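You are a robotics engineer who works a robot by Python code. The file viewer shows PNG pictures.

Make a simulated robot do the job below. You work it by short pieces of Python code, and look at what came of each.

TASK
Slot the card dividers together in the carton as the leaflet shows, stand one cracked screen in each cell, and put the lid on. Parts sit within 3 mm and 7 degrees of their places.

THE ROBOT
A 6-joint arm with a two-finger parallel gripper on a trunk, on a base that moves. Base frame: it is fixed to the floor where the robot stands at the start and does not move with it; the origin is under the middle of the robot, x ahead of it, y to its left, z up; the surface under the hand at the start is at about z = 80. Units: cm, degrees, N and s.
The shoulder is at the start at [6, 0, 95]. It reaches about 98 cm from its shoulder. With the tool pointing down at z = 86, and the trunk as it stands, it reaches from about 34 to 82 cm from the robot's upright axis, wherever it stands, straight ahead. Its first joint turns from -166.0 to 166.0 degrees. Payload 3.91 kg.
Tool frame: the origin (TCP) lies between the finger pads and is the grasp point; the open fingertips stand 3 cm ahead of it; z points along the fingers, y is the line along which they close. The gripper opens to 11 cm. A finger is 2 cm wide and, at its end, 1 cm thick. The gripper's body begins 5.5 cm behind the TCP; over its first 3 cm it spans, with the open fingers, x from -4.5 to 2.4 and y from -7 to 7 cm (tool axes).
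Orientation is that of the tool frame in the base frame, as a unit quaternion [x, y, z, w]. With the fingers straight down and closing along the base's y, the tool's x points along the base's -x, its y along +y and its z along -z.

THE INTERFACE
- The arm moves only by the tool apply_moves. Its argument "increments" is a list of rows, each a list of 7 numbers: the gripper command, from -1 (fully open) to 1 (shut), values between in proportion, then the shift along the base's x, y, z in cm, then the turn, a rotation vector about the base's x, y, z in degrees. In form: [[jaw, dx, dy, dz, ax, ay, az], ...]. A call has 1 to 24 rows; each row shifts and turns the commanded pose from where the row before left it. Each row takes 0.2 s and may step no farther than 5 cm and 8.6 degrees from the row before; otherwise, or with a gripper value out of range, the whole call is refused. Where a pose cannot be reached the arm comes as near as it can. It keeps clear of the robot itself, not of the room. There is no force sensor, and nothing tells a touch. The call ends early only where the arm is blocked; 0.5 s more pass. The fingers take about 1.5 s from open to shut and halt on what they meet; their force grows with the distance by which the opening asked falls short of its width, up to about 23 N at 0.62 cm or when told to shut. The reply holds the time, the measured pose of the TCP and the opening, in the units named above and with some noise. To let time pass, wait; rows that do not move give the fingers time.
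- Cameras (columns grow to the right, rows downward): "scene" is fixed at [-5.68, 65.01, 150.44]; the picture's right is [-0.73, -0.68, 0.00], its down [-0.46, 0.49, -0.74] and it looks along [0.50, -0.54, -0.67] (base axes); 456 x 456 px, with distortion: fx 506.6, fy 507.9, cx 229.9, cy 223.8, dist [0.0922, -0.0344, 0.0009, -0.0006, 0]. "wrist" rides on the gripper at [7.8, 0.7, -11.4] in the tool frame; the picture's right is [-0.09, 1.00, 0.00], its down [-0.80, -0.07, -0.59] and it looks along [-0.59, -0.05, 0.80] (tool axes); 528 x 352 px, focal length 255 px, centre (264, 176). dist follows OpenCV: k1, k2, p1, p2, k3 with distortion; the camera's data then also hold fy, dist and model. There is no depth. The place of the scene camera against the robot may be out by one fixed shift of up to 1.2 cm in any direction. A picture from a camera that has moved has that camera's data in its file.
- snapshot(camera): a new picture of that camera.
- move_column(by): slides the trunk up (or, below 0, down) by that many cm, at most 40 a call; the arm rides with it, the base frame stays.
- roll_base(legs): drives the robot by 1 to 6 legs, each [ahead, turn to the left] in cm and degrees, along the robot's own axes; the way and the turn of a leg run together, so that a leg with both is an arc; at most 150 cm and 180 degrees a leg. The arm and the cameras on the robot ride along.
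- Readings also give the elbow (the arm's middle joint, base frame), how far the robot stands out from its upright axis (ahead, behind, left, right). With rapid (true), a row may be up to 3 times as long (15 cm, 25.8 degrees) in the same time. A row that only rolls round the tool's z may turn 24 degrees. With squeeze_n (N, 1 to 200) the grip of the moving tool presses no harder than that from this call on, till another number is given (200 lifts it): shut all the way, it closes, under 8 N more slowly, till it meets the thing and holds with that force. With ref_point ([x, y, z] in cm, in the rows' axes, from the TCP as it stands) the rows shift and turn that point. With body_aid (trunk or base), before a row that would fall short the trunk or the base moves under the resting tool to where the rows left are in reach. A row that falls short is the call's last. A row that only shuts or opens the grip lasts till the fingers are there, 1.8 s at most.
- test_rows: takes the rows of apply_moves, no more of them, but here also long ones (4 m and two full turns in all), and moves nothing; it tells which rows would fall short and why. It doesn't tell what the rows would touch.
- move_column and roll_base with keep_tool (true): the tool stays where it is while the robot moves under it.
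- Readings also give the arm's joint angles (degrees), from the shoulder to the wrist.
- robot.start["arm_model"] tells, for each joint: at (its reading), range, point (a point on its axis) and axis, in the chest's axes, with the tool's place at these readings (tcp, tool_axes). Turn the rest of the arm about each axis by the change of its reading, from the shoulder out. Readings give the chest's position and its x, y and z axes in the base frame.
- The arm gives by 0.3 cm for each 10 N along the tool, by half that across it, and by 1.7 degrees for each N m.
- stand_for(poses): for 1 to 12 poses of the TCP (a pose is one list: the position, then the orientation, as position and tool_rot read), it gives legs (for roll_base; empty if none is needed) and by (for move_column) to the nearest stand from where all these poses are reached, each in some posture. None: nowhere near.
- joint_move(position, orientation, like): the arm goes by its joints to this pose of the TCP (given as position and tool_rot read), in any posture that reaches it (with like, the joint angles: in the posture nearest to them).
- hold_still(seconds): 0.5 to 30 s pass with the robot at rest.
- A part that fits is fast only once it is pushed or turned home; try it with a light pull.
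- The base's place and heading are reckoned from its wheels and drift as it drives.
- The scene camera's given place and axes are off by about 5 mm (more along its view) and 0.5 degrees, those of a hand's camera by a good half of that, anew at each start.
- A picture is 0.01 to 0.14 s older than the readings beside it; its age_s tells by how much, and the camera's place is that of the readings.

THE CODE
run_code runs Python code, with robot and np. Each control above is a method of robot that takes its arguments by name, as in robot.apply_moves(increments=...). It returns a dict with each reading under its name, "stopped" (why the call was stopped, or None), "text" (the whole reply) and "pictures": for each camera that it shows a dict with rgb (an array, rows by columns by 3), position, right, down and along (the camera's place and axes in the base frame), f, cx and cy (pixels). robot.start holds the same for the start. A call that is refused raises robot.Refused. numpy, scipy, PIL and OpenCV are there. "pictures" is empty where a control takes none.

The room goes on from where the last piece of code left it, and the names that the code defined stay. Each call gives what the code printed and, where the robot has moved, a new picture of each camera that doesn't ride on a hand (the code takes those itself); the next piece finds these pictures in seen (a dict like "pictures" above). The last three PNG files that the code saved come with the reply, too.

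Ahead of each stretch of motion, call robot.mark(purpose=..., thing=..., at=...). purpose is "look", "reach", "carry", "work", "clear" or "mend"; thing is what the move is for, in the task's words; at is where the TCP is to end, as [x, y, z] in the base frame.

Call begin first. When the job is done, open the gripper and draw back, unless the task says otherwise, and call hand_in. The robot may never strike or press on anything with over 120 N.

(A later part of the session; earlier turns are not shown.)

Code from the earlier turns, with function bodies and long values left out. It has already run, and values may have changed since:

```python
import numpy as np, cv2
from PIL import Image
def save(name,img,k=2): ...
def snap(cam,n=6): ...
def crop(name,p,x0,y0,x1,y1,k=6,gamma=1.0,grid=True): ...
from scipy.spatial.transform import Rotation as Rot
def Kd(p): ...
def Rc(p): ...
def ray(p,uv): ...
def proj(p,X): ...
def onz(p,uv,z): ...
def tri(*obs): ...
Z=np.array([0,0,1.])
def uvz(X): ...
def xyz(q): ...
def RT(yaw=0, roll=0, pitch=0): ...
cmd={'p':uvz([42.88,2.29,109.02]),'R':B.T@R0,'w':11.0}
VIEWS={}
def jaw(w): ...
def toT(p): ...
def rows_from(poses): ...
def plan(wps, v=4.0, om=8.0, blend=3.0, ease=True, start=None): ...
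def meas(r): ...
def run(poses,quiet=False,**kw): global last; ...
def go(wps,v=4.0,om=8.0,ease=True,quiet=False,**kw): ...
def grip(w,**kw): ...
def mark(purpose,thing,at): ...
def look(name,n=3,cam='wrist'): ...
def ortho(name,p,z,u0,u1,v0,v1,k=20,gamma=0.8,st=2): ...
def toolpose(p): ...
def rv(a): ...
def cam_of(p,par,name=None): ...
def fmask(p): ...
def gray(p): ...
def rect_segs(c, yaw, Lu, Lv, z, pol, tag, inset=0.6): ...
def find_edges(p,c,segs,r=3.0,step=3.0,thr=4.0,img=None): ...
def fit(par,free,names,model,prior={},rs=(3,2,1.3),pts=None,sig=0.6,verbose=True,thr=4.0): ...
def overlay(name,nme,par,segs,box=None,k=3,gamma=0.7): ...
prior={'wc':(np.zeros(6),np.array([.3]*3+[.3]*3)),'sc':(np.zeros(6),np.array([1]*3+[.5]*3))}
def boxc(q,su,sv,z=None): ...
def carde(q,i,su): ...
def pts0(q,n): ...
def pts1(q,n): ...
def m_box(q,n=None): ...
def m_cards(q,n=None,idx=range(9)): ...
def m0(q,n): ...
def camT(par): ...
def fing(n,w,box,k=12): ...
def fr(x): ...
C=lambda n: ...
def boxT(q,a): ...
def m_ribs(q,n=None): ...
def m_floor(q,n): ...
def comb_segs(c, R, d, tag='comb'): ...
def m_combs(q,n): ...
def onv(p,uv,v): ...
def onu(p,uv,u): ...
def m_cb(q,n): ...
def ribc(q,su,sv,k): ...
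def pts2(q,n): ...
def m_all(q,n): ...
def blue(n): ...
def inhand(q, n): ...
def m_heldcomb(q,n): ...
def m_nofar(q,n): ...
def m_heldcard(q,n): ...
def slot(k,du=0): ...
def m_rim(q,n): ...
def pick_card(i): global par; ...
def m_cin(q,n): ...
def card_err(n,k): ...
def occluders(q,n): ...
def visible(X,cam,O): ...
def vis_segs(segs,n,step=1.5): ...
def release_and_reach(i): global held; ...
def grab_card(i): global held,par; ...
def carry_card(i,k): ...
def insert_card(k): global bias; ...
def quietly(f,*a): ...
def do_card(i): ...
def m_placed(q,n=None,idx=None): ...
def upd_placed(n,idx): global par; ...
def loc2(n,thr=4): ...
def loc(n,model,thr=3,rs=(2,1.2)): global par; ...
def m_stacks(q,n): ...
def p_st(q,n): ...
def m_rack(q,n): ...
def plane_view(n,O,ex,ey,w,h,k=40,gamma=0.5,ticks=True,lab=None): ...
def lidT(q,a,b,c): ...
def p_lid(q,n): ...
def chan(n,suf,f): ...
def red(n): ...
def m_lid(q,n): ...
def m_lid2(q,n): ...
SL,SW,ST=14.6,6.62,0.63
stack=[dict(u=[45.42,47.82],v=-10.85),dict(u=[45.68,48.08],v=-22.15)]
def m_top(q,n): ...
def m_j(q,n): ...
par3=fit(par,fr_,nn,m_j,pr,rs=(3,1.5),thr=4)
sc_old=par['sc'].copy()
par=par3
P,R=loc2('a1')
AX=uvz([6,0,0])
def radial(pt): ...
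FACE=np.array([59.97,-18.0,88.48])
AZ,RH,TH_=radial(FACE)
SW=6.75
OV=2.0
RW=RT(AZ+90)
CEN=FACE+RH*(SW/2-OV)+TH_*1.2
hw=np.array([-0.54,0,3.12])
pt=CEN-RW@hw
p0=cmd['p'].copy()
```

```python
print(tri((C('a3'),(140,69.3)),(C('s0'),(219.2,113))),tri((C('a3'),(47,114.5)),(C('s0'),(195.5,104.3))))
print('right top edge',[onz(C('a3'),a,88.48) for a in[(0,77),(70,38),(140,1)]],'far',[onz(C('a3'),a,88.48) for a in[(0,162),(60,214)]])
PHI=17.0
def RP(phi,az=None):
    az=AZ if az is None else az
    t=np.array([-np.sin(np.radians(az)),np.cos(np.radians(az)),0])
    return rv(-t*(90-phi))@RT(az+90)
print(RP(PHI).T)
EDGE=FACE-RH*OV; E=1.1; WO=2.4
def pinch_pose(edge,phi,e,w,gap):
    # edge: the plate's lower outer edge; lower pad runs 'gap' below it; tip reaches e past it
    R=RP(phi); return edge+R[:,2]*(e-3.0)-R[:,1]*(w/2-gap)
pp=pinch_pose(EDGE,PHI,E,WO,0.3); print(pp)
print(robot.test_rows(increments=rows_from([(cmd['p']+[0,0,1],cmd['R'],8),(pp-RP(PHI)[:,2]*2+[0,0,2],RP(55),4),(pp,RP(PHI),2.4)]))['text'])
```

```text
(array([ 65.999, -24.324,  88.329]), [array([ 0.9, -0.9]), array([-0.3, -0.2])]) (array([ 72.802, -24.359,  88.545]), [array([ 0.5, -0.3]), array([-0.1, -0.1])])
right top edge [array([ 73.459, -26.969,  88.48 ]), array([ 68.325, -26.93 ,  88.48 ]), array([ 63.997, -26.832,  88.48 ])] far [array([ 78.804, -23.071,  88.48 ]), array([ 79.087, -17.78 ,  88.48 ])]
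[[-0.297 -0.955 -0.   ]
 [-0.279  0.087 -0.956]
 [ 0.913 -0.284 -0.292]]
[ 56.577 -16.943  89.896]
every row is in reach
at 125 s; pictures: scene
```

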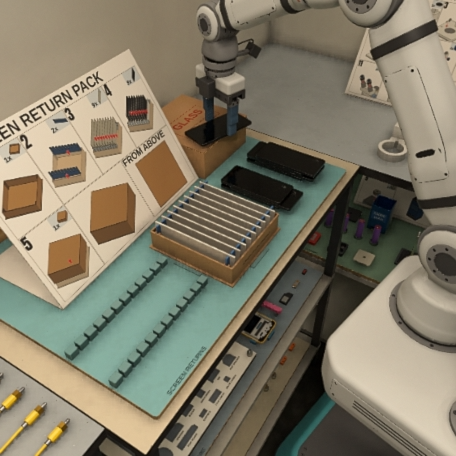

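```python
def gripper_boxes(P,R,w):
    out=[]
    for s in(-1,1):
        out.append((P+R@[0,s*(w/2+0.56),1.5],R,np.array([1.05,0.56,1.5]))); out.append((P+R@[0,s*(w/2+0.85),-2.75],R,np.array([1.05,0.85,2.75])))
    out.append((P+R@[-1.05,0,-8.5],R,np.array([3.45,7,3.0]))); out.append((P+R@[8.3,0.9,-13.5],R,np.array([2.5,2.5,2.5])))
    return out
def box_pts(c,R,h,n=7):
    g=np.linspace(-1,1,n); a=np.array(np.meshgrid(g,g,g)).reshape(3,-1).T; a=a[np.abs(a).max(1)==1]; return c+(a*h)@R.T
def sdist(X,b):
    c,R,h=b; q=np.abs((X-c)@R)-h; return np.linalg.norm(np.maximum(q,0),axis=1)+np.minimum(q.max(1),0)
def clearance(poses,obs,sub=3):
    res={k:(9,None) for k in obs}; prev=(cmd['p'],cmd['R'],cmd['w'])
    for i,(P,R,w) in enumerate(poses):
        for f in np.arange(1,sub+1)/sub:
            Pm=prev[0]+f*(P-prev[0]); Rm=rv(f*Rot.from_matrix(R@prev[1].T).as_rotvec(degrees=True))@prev[1]; wm=prev[2]+f*(w-prev[2])
            for j,gb in enumerate(gripper_boxes(Pm,Rm,wm)):
                X=box_pts(*gb,n=9)
                for k,b in obs.items():
                    d=sdist(X,b).min()
                    if d<res[k][0]: res[k]=(round(float(d),2),(i,j))
        prev=(P,R,w)
    return res
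ZL=88.45; FACE[2]=ZL; EDGE=FACE-RH*OV; CEN=FACE+RH*(SW/2-OV)+TH_*1.2
I3=np.eye(3)
def world_obs(n1,n2):
    return {'plate':(CEN+[0,0,ST/2],rv([0,0,AZ]),np.array([SW/2,SL/2,ST/2])),'lid':(np.array([69.39,-17.75,84.9]),I3,np.array([9.42,9.05,3.55])),
     'st1':(np.array([46.6,-10.8,81.0]),I3,np.array([8.5,3.4,1+.635*n1])),'st2':(np.array([46.9,-22.1,81.0]),I3,np.array([8.5,3.4,1+.635*n2])),
     'carton':(np.array([47.5,5.83,84.5]),I3,np.array([9.1,8.7,3.8]))}
def to_prepinch(b):
    p0=cmd['p'].copy(); inpl=lambda p:p-TH_*((p-FACE)@TH_)
    w1=inpl(p0+b)+[0,0,1.5]-RH*0.5
    w2=EDGE-RH*1.2+[0,0,1.7]-3*RP(52)[:,2]
    w3=pinch_pose(EDGE,PHI,-1.0,WO,0.4)
    return plan([(p0+[0,0,1.0],None,None,1.5),(w1-b,RP(86),7.5,2),(w2-b,RP(52),5.0),(w3-b,RP(PHI),WO)],om=8)
go([(cmd['p']+[-0.1,0.1,-0.72],None,None,0.5)]); mark('clear','cracked screen',cmd['p']+[0,0,1]); grip(8.0)
look('a4')
ps=to_prepinch(np.array([0.1,-0.1,0.15])); print(len(ps),clearance(ps,world_obs(3,4))); print(robot.test_rows(increments=rows_from(ps))['text'])
crop('a.png',VIEWS['a4'],100,0,400,230,4,0.6)
```

```text
t 126.1 at [ 61.52  -17.766  91.64 ] err [ 0.141 -0.088  0.31 ] rot err [ 0.04   0.157 -0.124] w 6.7 J [5.6, 31.3, 0.0, 88.4, 0.0, 60.4, -89.2]
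t 126.9 at [ 61.409 -17.765  91.55 ] err [ 0.03  -0.086  0.22 ] rot err [ 0.138  0.216 -0.124] w 8.0 J [5.6, 31.5, 0.0, 88.3, 0.0, 60.4, -89.2]
11 {'plate': (0.33, (1, 0)), 'lid': (0.09, (0, 0)), 'st1': (1.24, (10, 4)), 'st2': (2.42, (10, 4)), 'carton': (5.15, (9, 4))}
every row is in reach
at 127 s; pictures: scene, a.png
```

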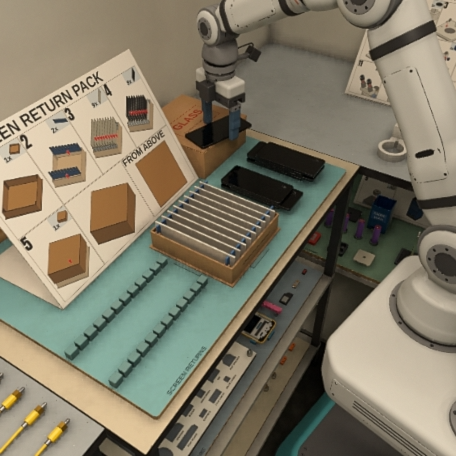

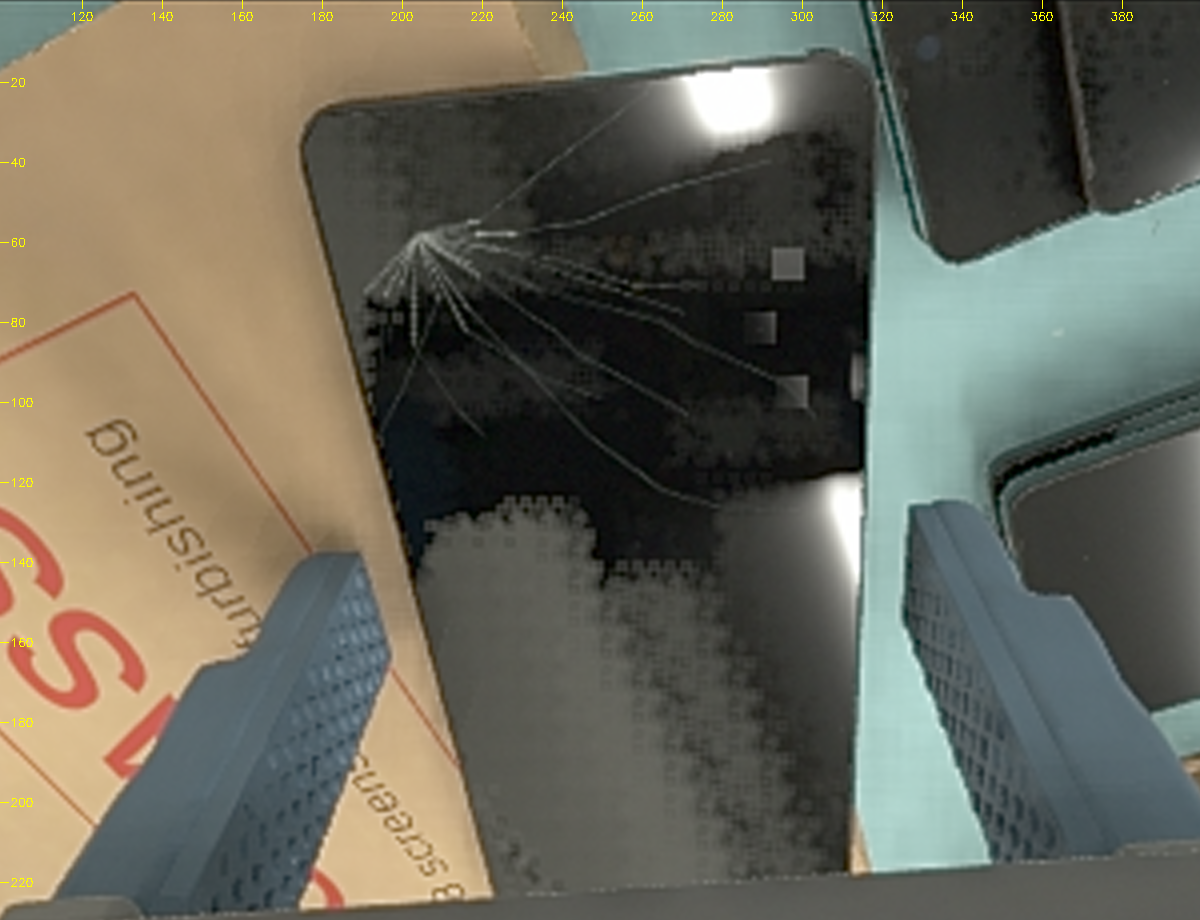

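```python
ZL=88.48; FACE[2]=ZL; EDGE=FACE-RH*OV; CEN=FACE+RH*(SW/2-OV)+TH_*1.2
mark('reach','cracked screen',pinch_pose(EDGE,PHI,E,WO,0.3))
ps=to_prepinch(np.array([0.1,-0.1,0.15])); r=run(ps); print(r['text'])
look('a5'); look('a5s',4,'scene'); par['d_a5']=np.zeros(6)
def plate_segs(c,R):
    s=[]
    for z in(0,ST): s+=[('p',c+R@[a*SW/2,-SL/2,z],c+R@[a*SW/2,SL/2,z],Z) for a in(-1,1)]+[('p',c+R@[-SW/2,a*SL/2,z],c+R@[SW/2,a*SL/2,z],Z) for a in(-1,1)]
    return s
overlay('a.png','a5',par,plate_segs(CEN,rv([0,0,AZ]))+m_lid(par,'s')+m_lid2(par,'s0'),(60,0,460,240),3.4,0.6); crop('b.png',VIEWS['a5s'],170,70,360,220,7,0.6)
```

```text
t 129.5 at [ 54.661 -16.268  90.47 ] err [ 0.129 -0.03   0.205] rot err [ 0.119 -0.157 -0.142] w 2.41 J [6.0, 20.9, 0.0, 143.4, 0.3, -57.5, -89.9]
time: 129.5
position: [56.77, -5.44, 90.47]
tool_rot: [-0.535, 0.599, -0.443, 0.398]
width: 2.41
joint angles: [6.0, 20.9, 0.0, 143.4, 0.3, -57.5, -89.9]
elbow: [23.45, -1.59, 130.68]
joints allow a turn about the tool's z of: [260.0, -80.0]
trunk travel left (down, up): [-37.5, 23.5]
robot x, y, heading: [0.02, 0.14, 0.3]
stands out: [60.4, 26.0, 26.3, 26.3]
chest position: [0.02, -0.02, 94.96]
chest axes: [[1.0, 0.0, -0.0003], [0.0, 1.0, 0.0], [0.0003, 0.0, 1.0]]
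at 130 s; pictures: scene, a.png, b.png
```

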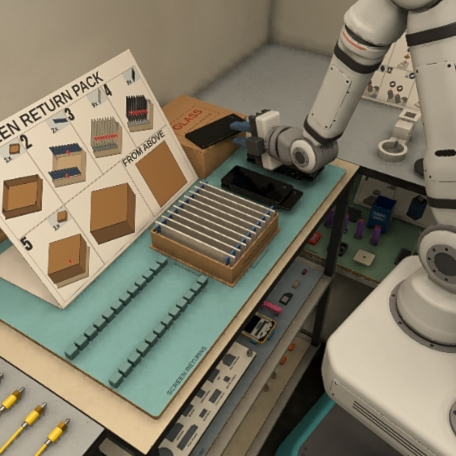

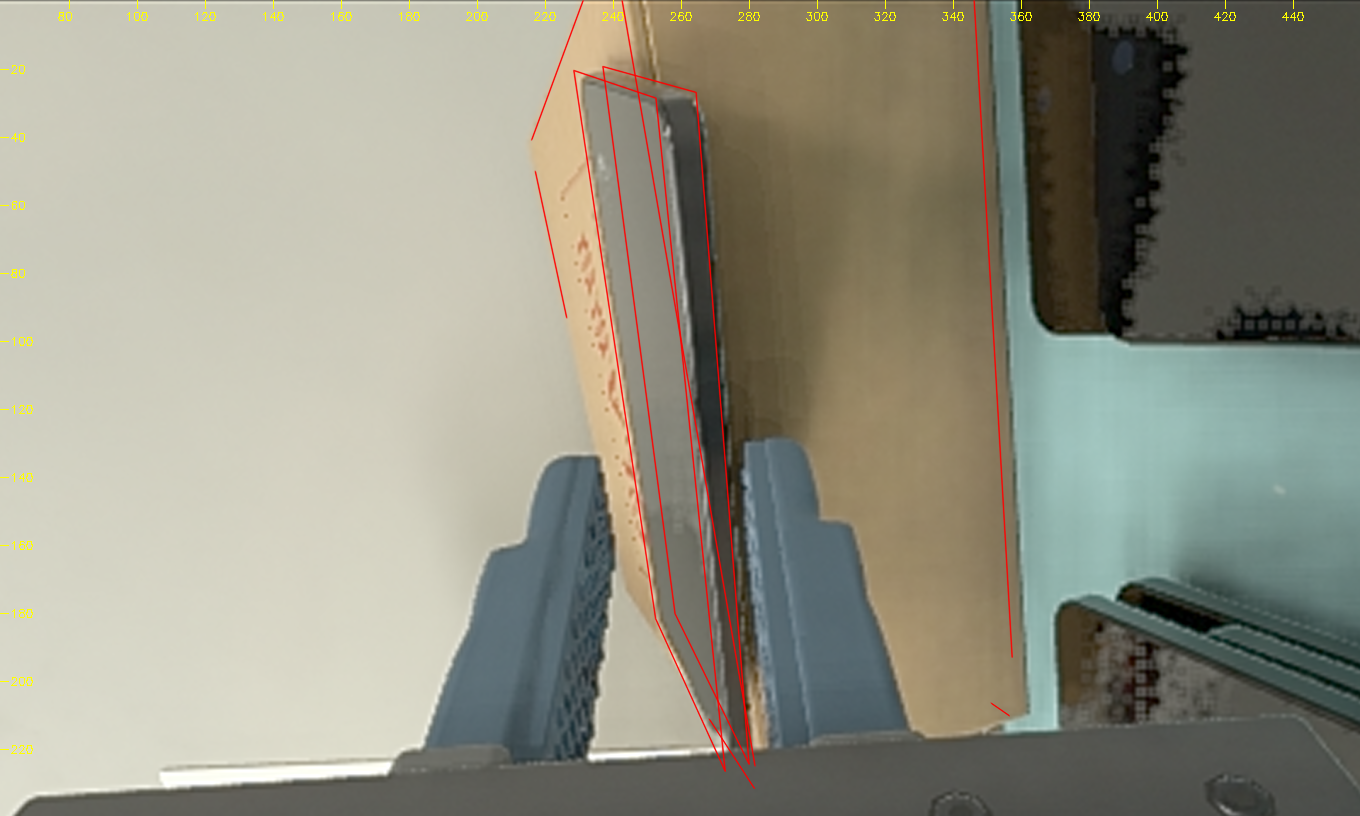

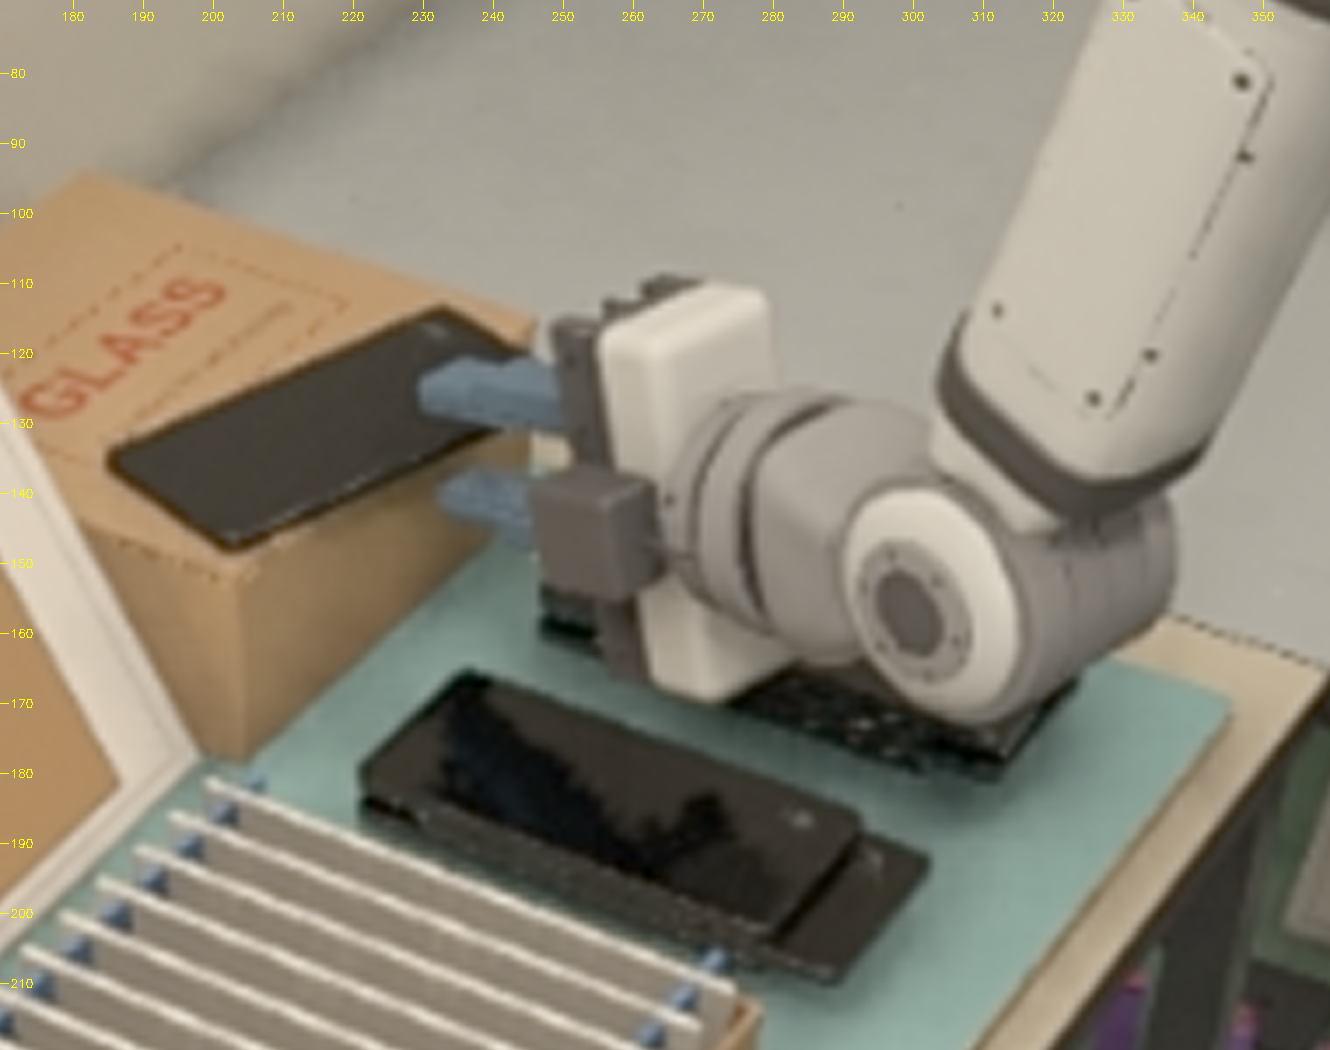

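```python
ct=camT(par)
crop('a.png',VIEWS['a5'],220,10,300,150,9,0.6)
def m_lid5(q,n):
    T=lambda *a: lidT(q,*a)
    if n=='a5r': return [('bn',T(-1,-.9,1),T(-1,.9,1),Z),('tr',T(-.5,-1,0),T(.9,-1,0),np.array([0,1.,0])),('tf',T(1,-.9,0),T(1,.3,0),np.array([-1.,0,0]))]
    if n in('a3r','a4r'): return [('tr',T(-.5,-1,0),T(.5,-1,0),np.array([0,1.,0])),('tf',T(1,-.7,0),T(1,.1,0),np.array([-1.,0,0])),('bn',T(-1,-.98,1),T(-1,-.85,1),Z)]
    return m_lid(q,n) if n.endswith('r') else m_lid2(q,n)
par['d_a4']=np.zeros(6)
nn=[red(n) for n in['s0','w0','w1','kh0','a3','a4','a5']]+['s0','w0','w1']
q=fit(par,['lid','lidd'],nn,m_lid5,prior,rs=(5,2.5,1.3),thr=4); print(q['lid'],q['lidd'],'near face',q['lid'][0]-q['lidd'][0]/2,'bottom',q['lid'][3]-q['lidd'][2])
overlay('b.png','a5',q,m_lid5(q,'a5r')+m_lid2(q,'s0'),(190,0,400,240),4.5,0.6)
```

```text
{'s0r': (47, 0.18), 'w0r': (32, 0.54), 'w1r': (25, 0.84), 'a3r': (68, 0.64), 'a4r': (56, 0.63), 'a5r': (89, 0.23), 's0': (22, 0.86), 'w0': (16, 0.63)}
[ 69.666 -17.798  -0.274  88.42 ] [18.994 18.147  7.477] near face 60.169362982655144 bottom 80.94311872724002
at 130 s; pictures: a.png, b.png
```

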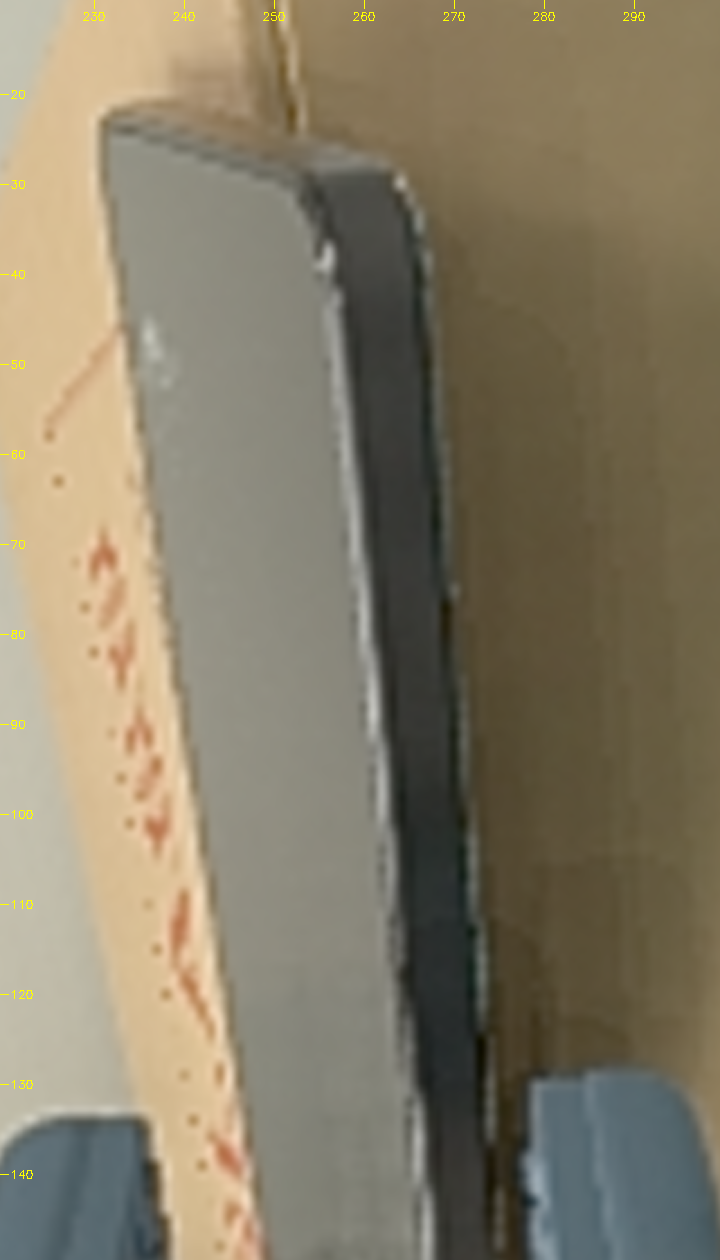

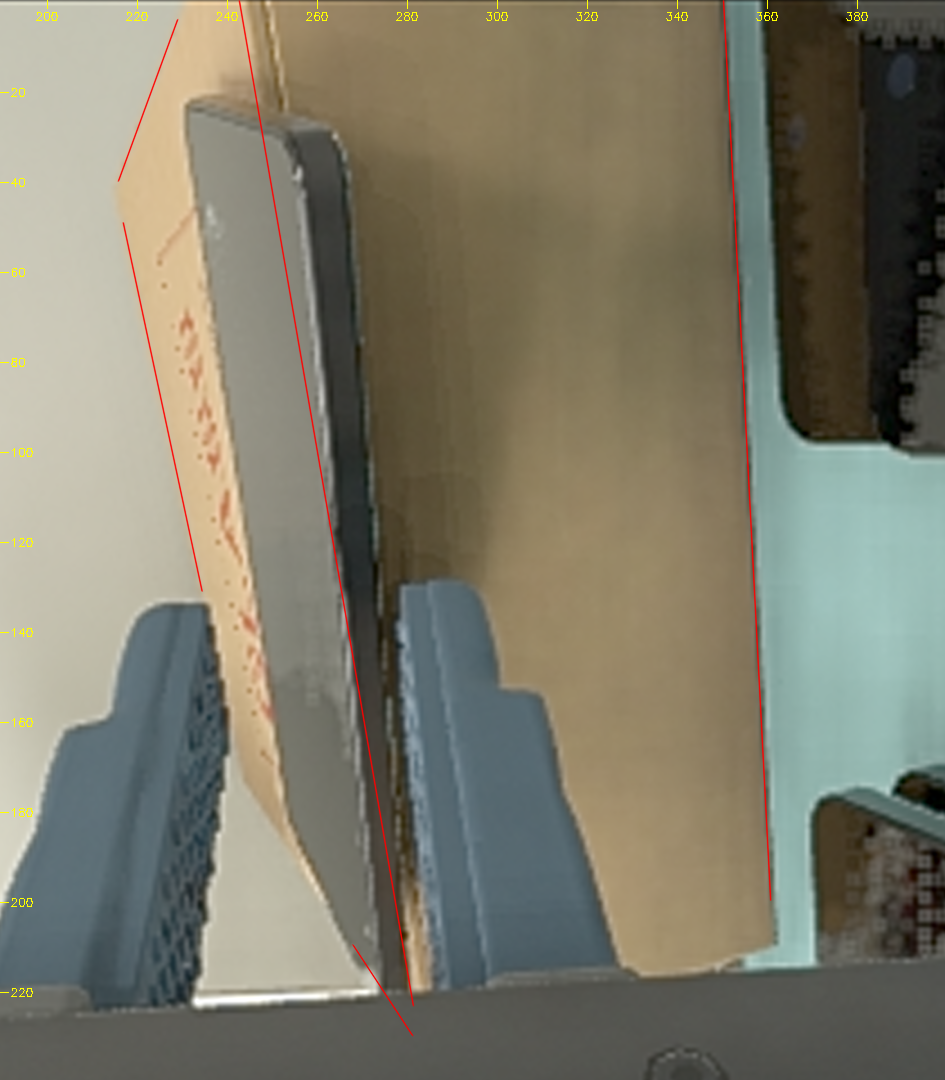

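```python
print([onz(ct,a,4.0) for a in[(267.3,50),(270.5,85),(273.7,120)]],[onz(ct,a,3.82) for a in[(256.7,50),(260.3,85),(264,120)]])
P4,R4=C('a4')['tool']; cen=P4+R4@hw; print('plate centre',cen,CEN)
P5,R5=C('a5')['tool']; edge_t=R5.T@(cen-RH*SW/2-P5); print('edge in tool',edge_t)
yb=onz(ct,(273.7,120),edge_t[2])[1]; print(yb)
d=R5@[0,yb-(WO/2-0.3),edge_t[2]-(3-E)]
go([(cmd['p']+R5@[0,yb-(WO/2-0.3),0.3],None,None,0.6),(cmd['p']+d,None,None,0.8)])
look('a6'); look('a6s',4,'scene'); par['d_a6']=np.zeros(6)
crop('a.png',VIEWS['a6'],200,10,330,200,6.5,0.6); crop('b.png',VIEWS['a6s'],180,100,280,170,12,0.6)
```

```text
[array([5.082, 0.929, 4.   ]), array([3.222, 0.968, 4.   ]), array([1.039, 1.013, 4.   ])] [array([5.163, 0.369, 3.82 ]), array([3.327, 0.385, 3.82 ]), array([1.172, 0.41 , 3.82 ])]
plate centre [ 61.639 -17.232  88.402] [ 61.64  -17.263  88.48 ]
edge in tool [-1.147  0.968  3.982]
1.0129410786849744
t 130.7 at [ 56.555 -16.843  89.83 ] err [ 0.153 -0.022  0.278] rot err [ 0.119 -0.157 -0.142] w 2.41 J [6.0, 23.5, 0.0, 140.2, 0.3, -56.8, -89.9]
at 131 s; pictures: scene, a.png, b.png
```

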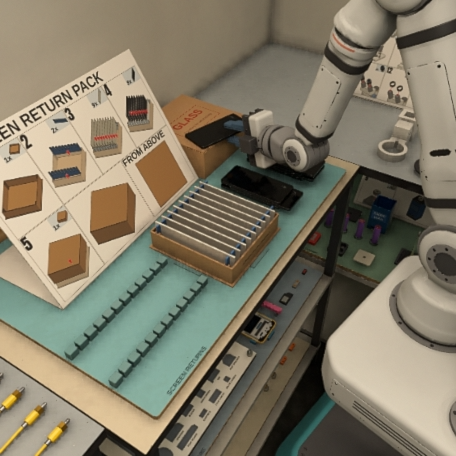

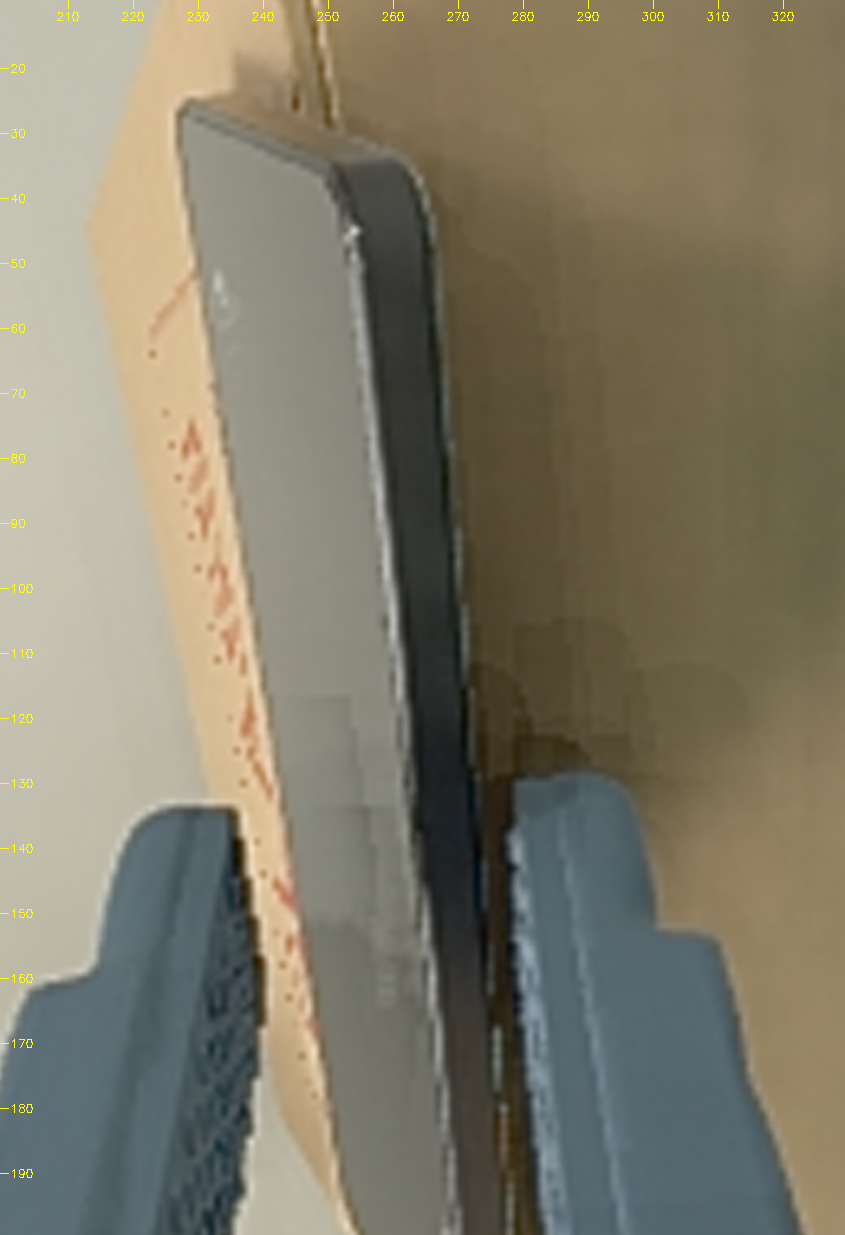

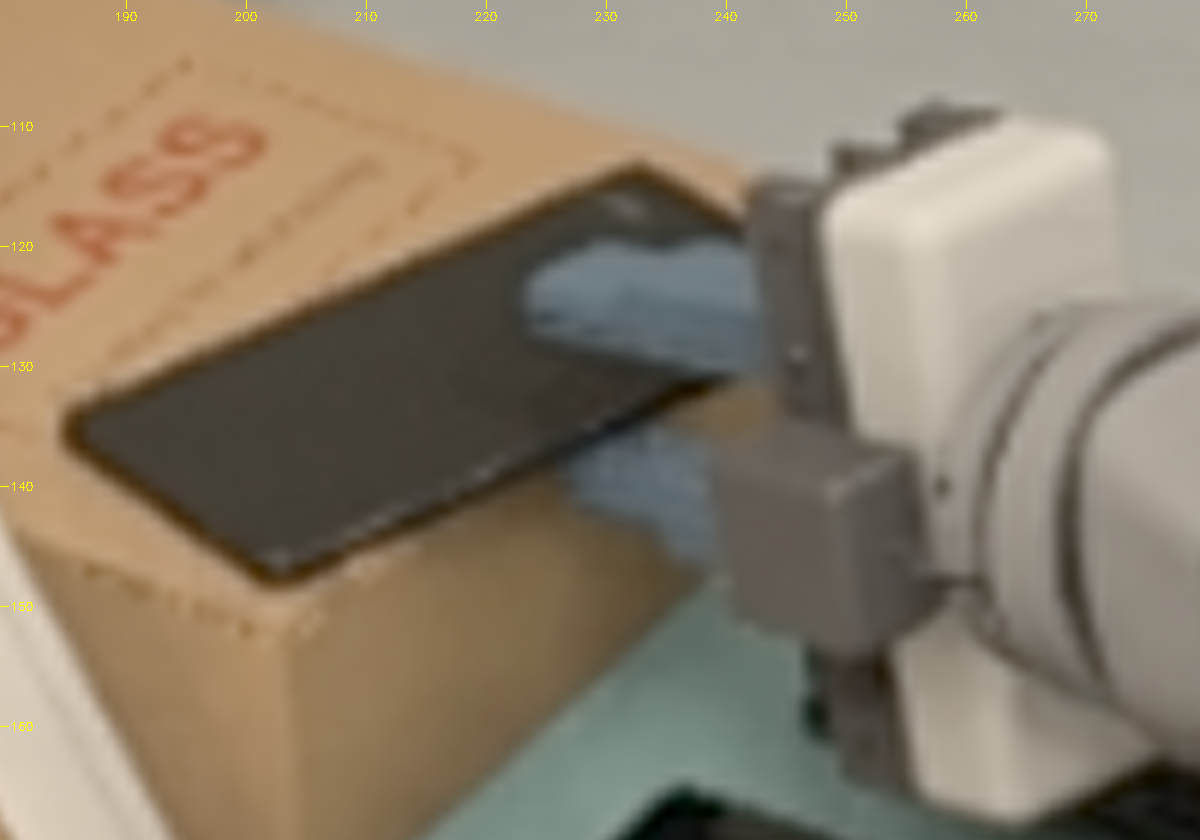

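```python
p0=cmd['p'].copy(); LIFT=RH*0.08+[0,0,1.45]
run([(p0+LIFT*0.35,cmd['R'],WO),(p0+LIFT*0.75,cmd['R'],WO),(p0+LIFT,cmd['R'],WO),(p0+LIFT,cmd['R'],0.0)],squeeze_n=16)
look('a7'); look('a7s',4,'scene'); par['d_a7']=np.zeros(6)
crop('a.png',VIEWS['a7'],200,10,330,200,6.5,0.6); crop('b.png',VIEWS['a7s'],180,100,280,170,12,0.6)
```

```text
t 133.0 at [ 56.62  -16.876  91.05 ] err [ 0.142 -0.031  0.048] rot err [ 0.13  -0.043 -0.254] w 0.57 J [6.0, 21.1, 0.0, 140.0, 0.4, -54.1, -90.0]
at 133 s; pictures: scene, a.png, b.png
```

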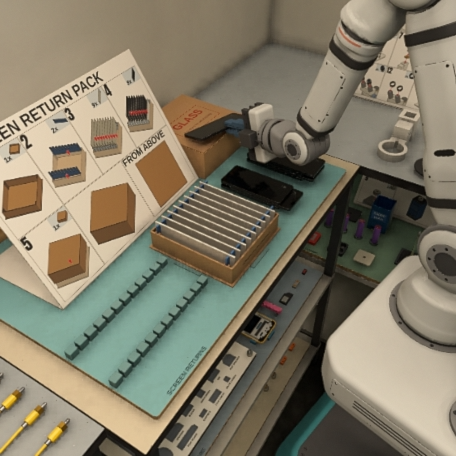

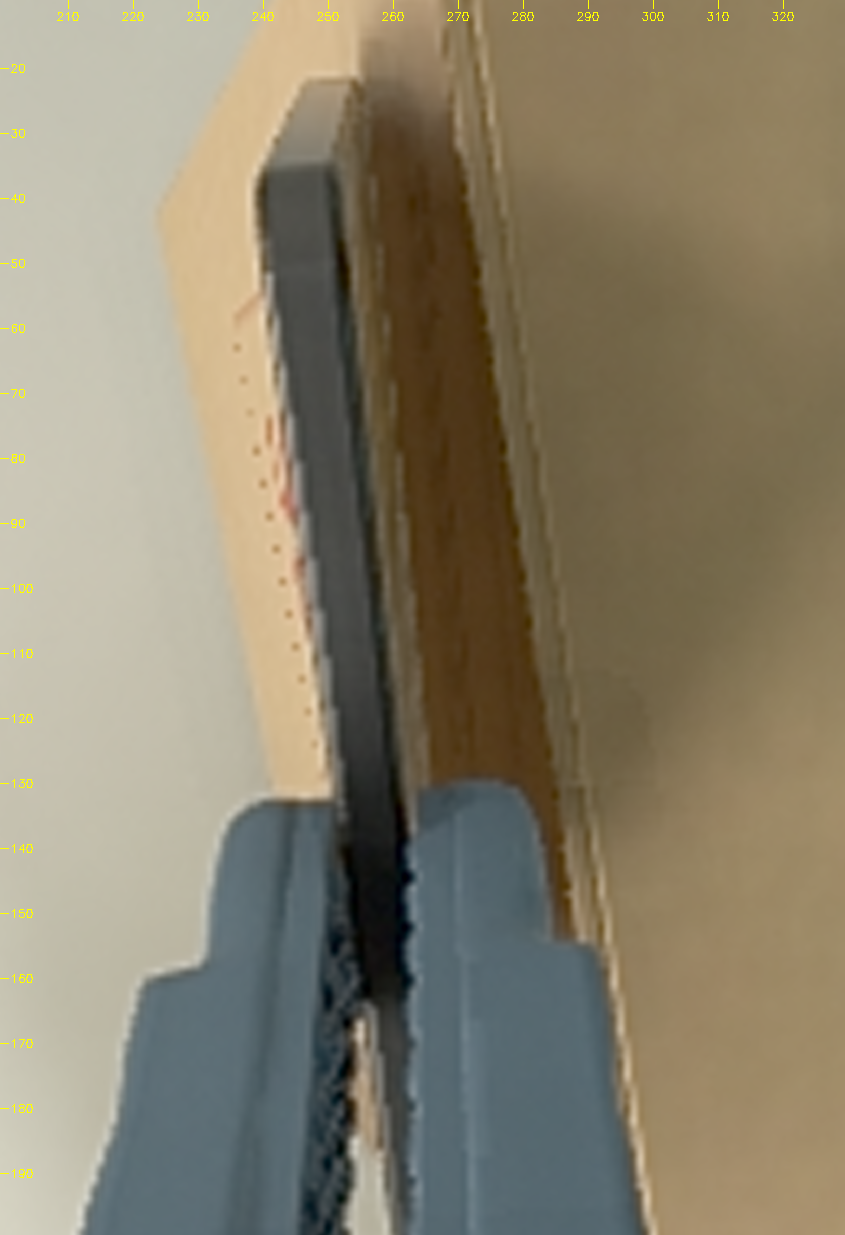

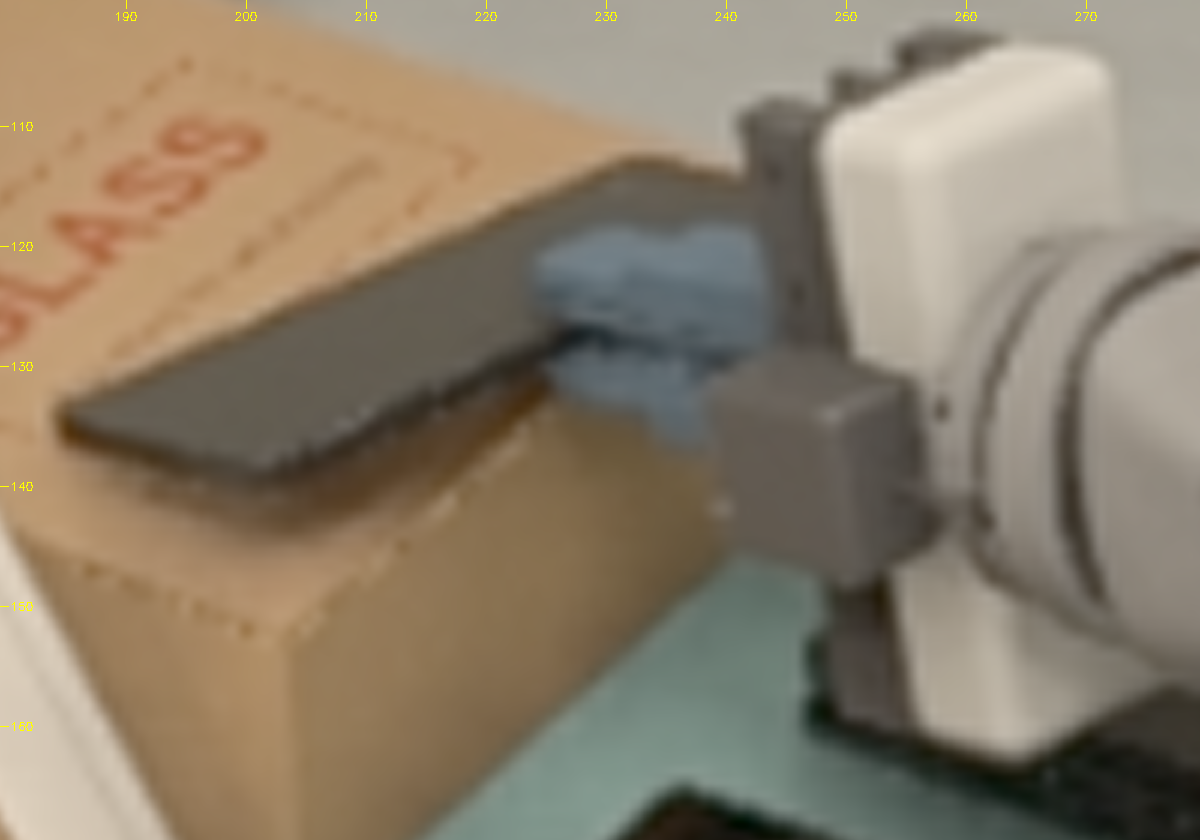

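```python
def cell(j): return boxT(par,[0,1.792*(j-3.5),0])
hs=np.array([-1.15,-0.02,1.9])
def carry_screen(j,hs,b):
    p0=cmd['p'].copy(); Rg=RT(par['box'][2]); pt=cell(j)+[0,0,87.5+SW]-Rg@hs-b
    mark('carry','cracked screen',pt-[0,0,5.9])
    w1=p0+[0,0,2.0]; w2=p0-RH*1.0; w2[2]=98.3
    mid=np.array([51.5,-11.5,98.0])
    ps=plan([(w1,RP(23),None,1.5),(w2,RP(74)),(mid,RT(50)),(pt+[0,-1.5,1.2],Rg),(pt,None,None,1.0)],om=8.3)
    return ps
ps=carry_screen(7,hs,np.array([0.1,-0.05,0.15]))
def screen_clear(ps,hs,obs):
    res={k:9 for k in obs}
    for P,R,w in ps:
        X=box_pts(P+R@(hs+[0,0,SW/2]),R,np.array([SL/2,ST/2,SW/2]),n=9)
        for k,b in obs.items(): res[k]=min(res[k],round(float(sdist(X,b).min()),2))
    return res
ob=world_obs(3,4); ob.pop('plate'); ob['carton']=(np.array([47.5,5.83,84.0]),I3,np.array([9.1,8.7,2.9]))
LEAF=(np.array([60.6+7.5,12.5,81.5+13.0]),rv([0,30,0]),np.array([0.3,21,15.2])); ob['leaf']=LEAF
print(len(ps),screen_clear(ps,hs,ob),clearance(ps,ob)); print(robot.test_rows(increments=rows_from(ps[:24]))['text'])
run(ps)
look('a8'); look('a8s',4,'scene')
par['hand']=np.r_[hs,0,0,0]; held=(7.4,.4,3.4); loc2('a8')
crop('a.png',VIEWS['a8'],190,0,330,160,8,0.6); crop('b.png',VIEWS['a8s'],130,150,270,280,9,0.6)
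```

```text
20 {'lid': 0.11, 'st1': 5.24, 'st2': 4.88, 'carton': 0.45, 'leaf': 1.9} {'lid': (1.11, (0, 2)), 'st1': (2.31, (0, 4)), 'st2': (2.42, (0, 4)), 'carton': (5.9, (0, 4)), 'leaf': (9, None)}
every row is in reach
t 137.5 at [46.353 12.133 96.19 ] err [ 0.067 -0.051  0.19 ] rot err [-0.023 -0.228 -0.122] w 0.57 J [-29.3, 8.4, 0.0, 115.1, -0.1, 56.2, 18.6]
{'a8': (1014, 0.1)}
a8 true-cmd [0.112 0.004 0.072] [-0.037 -0.311 -0.228] delta [-0.001  0.093 -0.158 -0.004  0.    -0.033]
at 137 s; pictures: scene, a.png, b.png
```

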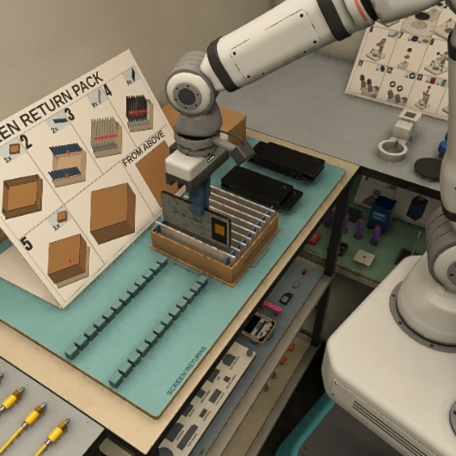

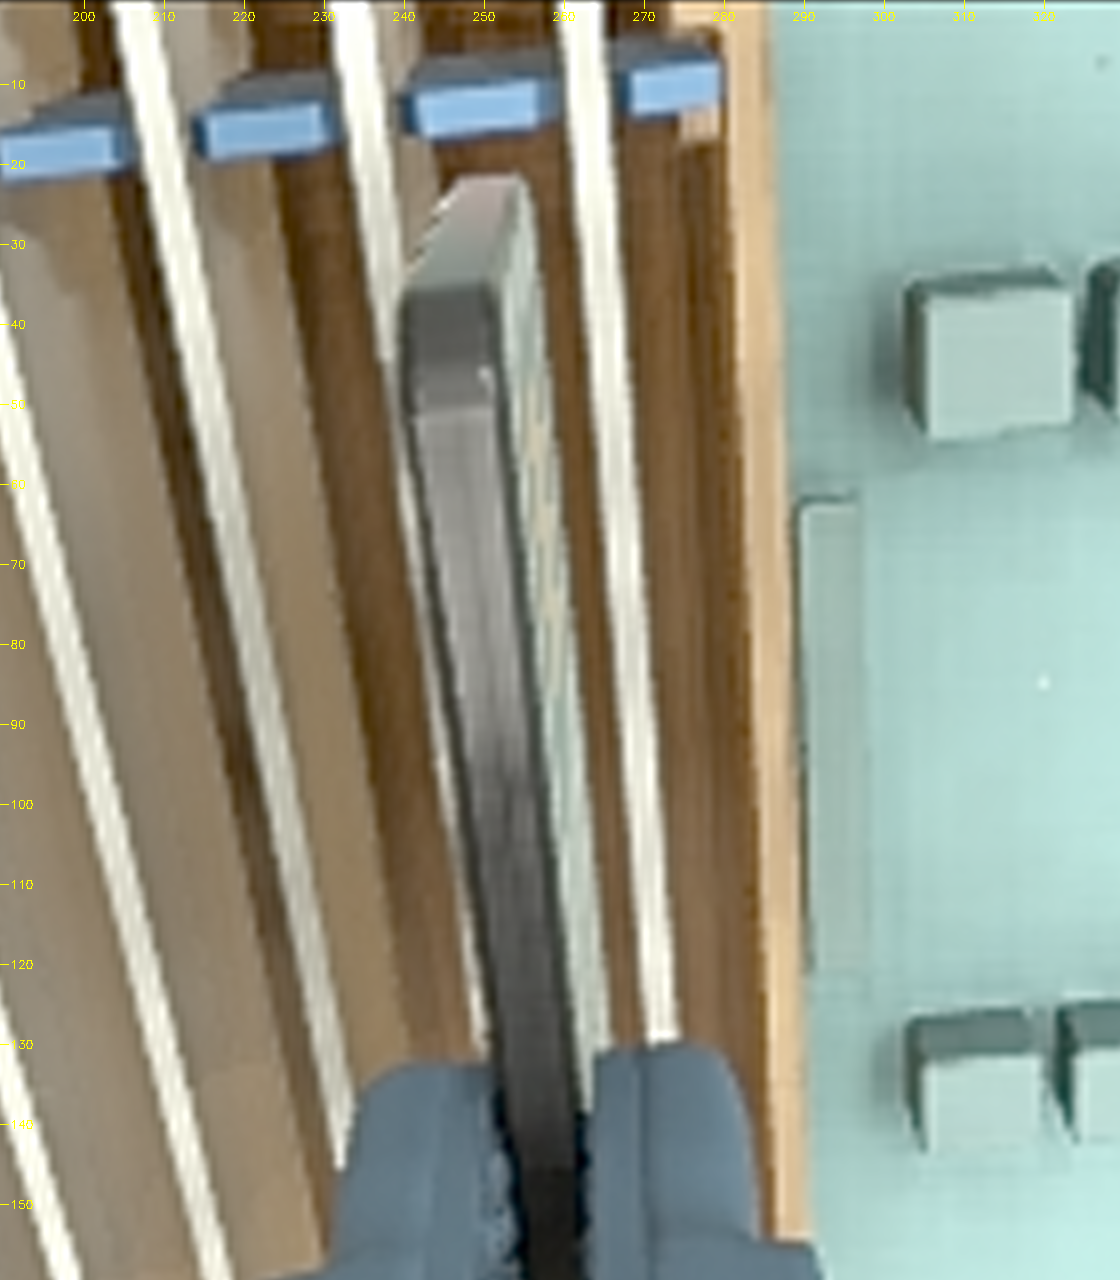

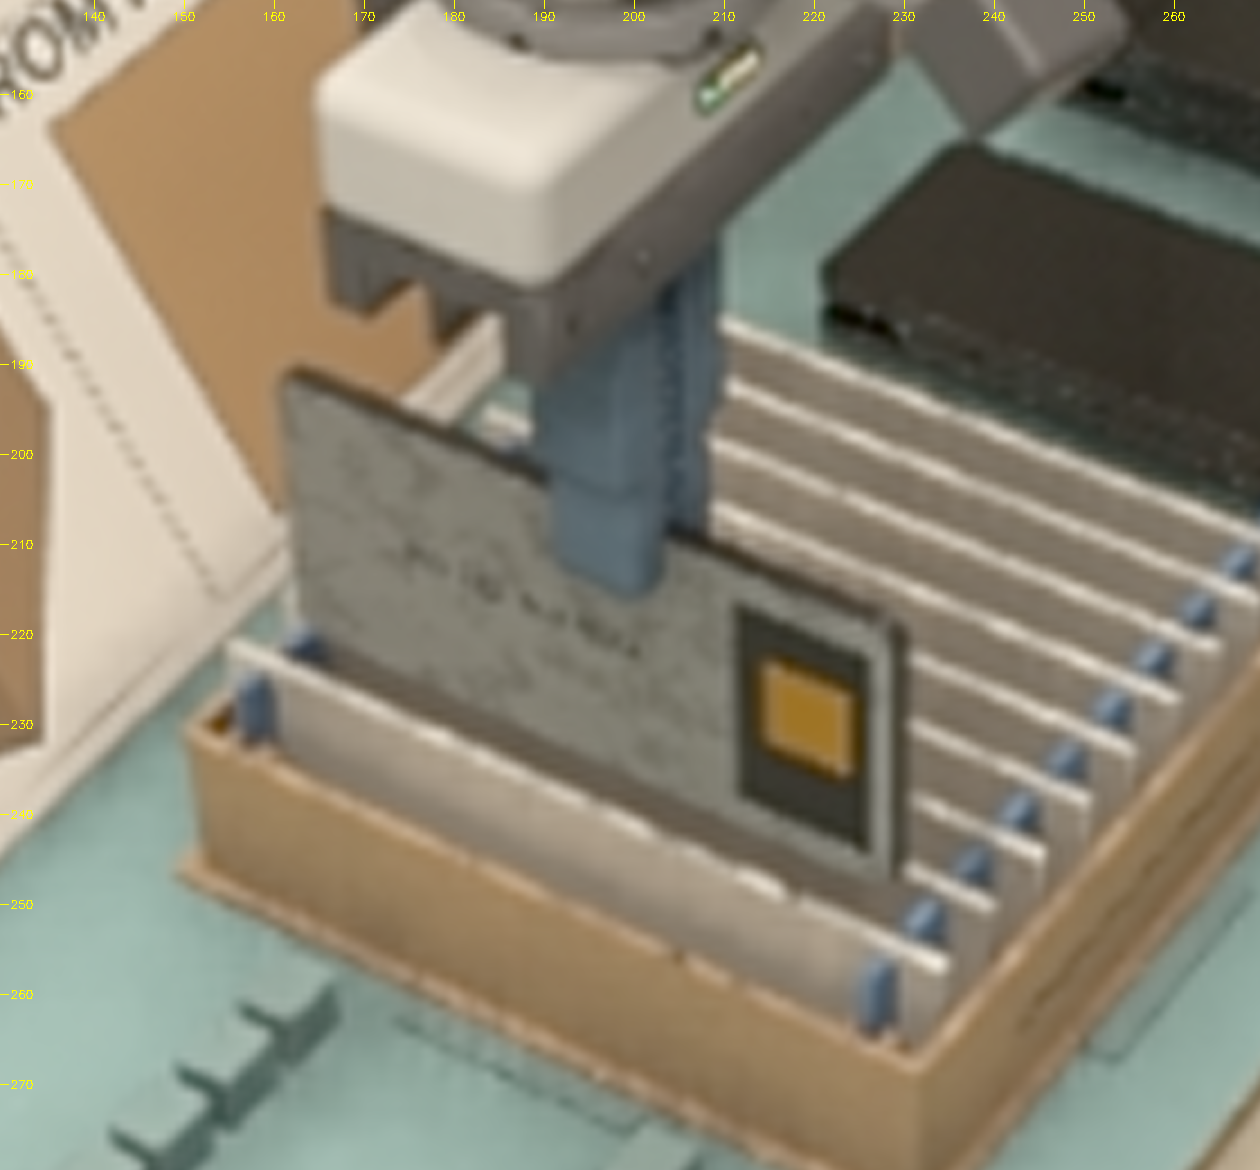

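```python
print(onz(ct,(245.5,35.3),2.7),onz(ct,(250.5,21.5),7.85),onz(ct,(246.2,50.8),1.9),[onz(ct,a,8.6) for a in[(258.3,50),(261.8,90),(264.8,120)]])
P,R=C('a8')['tool']; print(P)
o=plane_view('a8s',[38,12.45,85],[1,0,0],[0,0,1],19,11,60,0.7); Image.fromarray(o).save('a.png')
overlay('b.png','a8s',par,m_box(par)+m_placed(par),(140,170,290,280),8)
```

```text
[ 6.037 -0.054  2.7  ] [ 6.148 -0.007  7.85 ] [ 5.503 -0.046  1.9  ] [array([4.33 , 0.298, 8.6  ]), array([1.527, 0.286, 8.6  ]), array([-0.942,  0.306,  8.6  ])]
[46.398 12.188 96.072]
at 137 s; pictures: a.png, b.png
```

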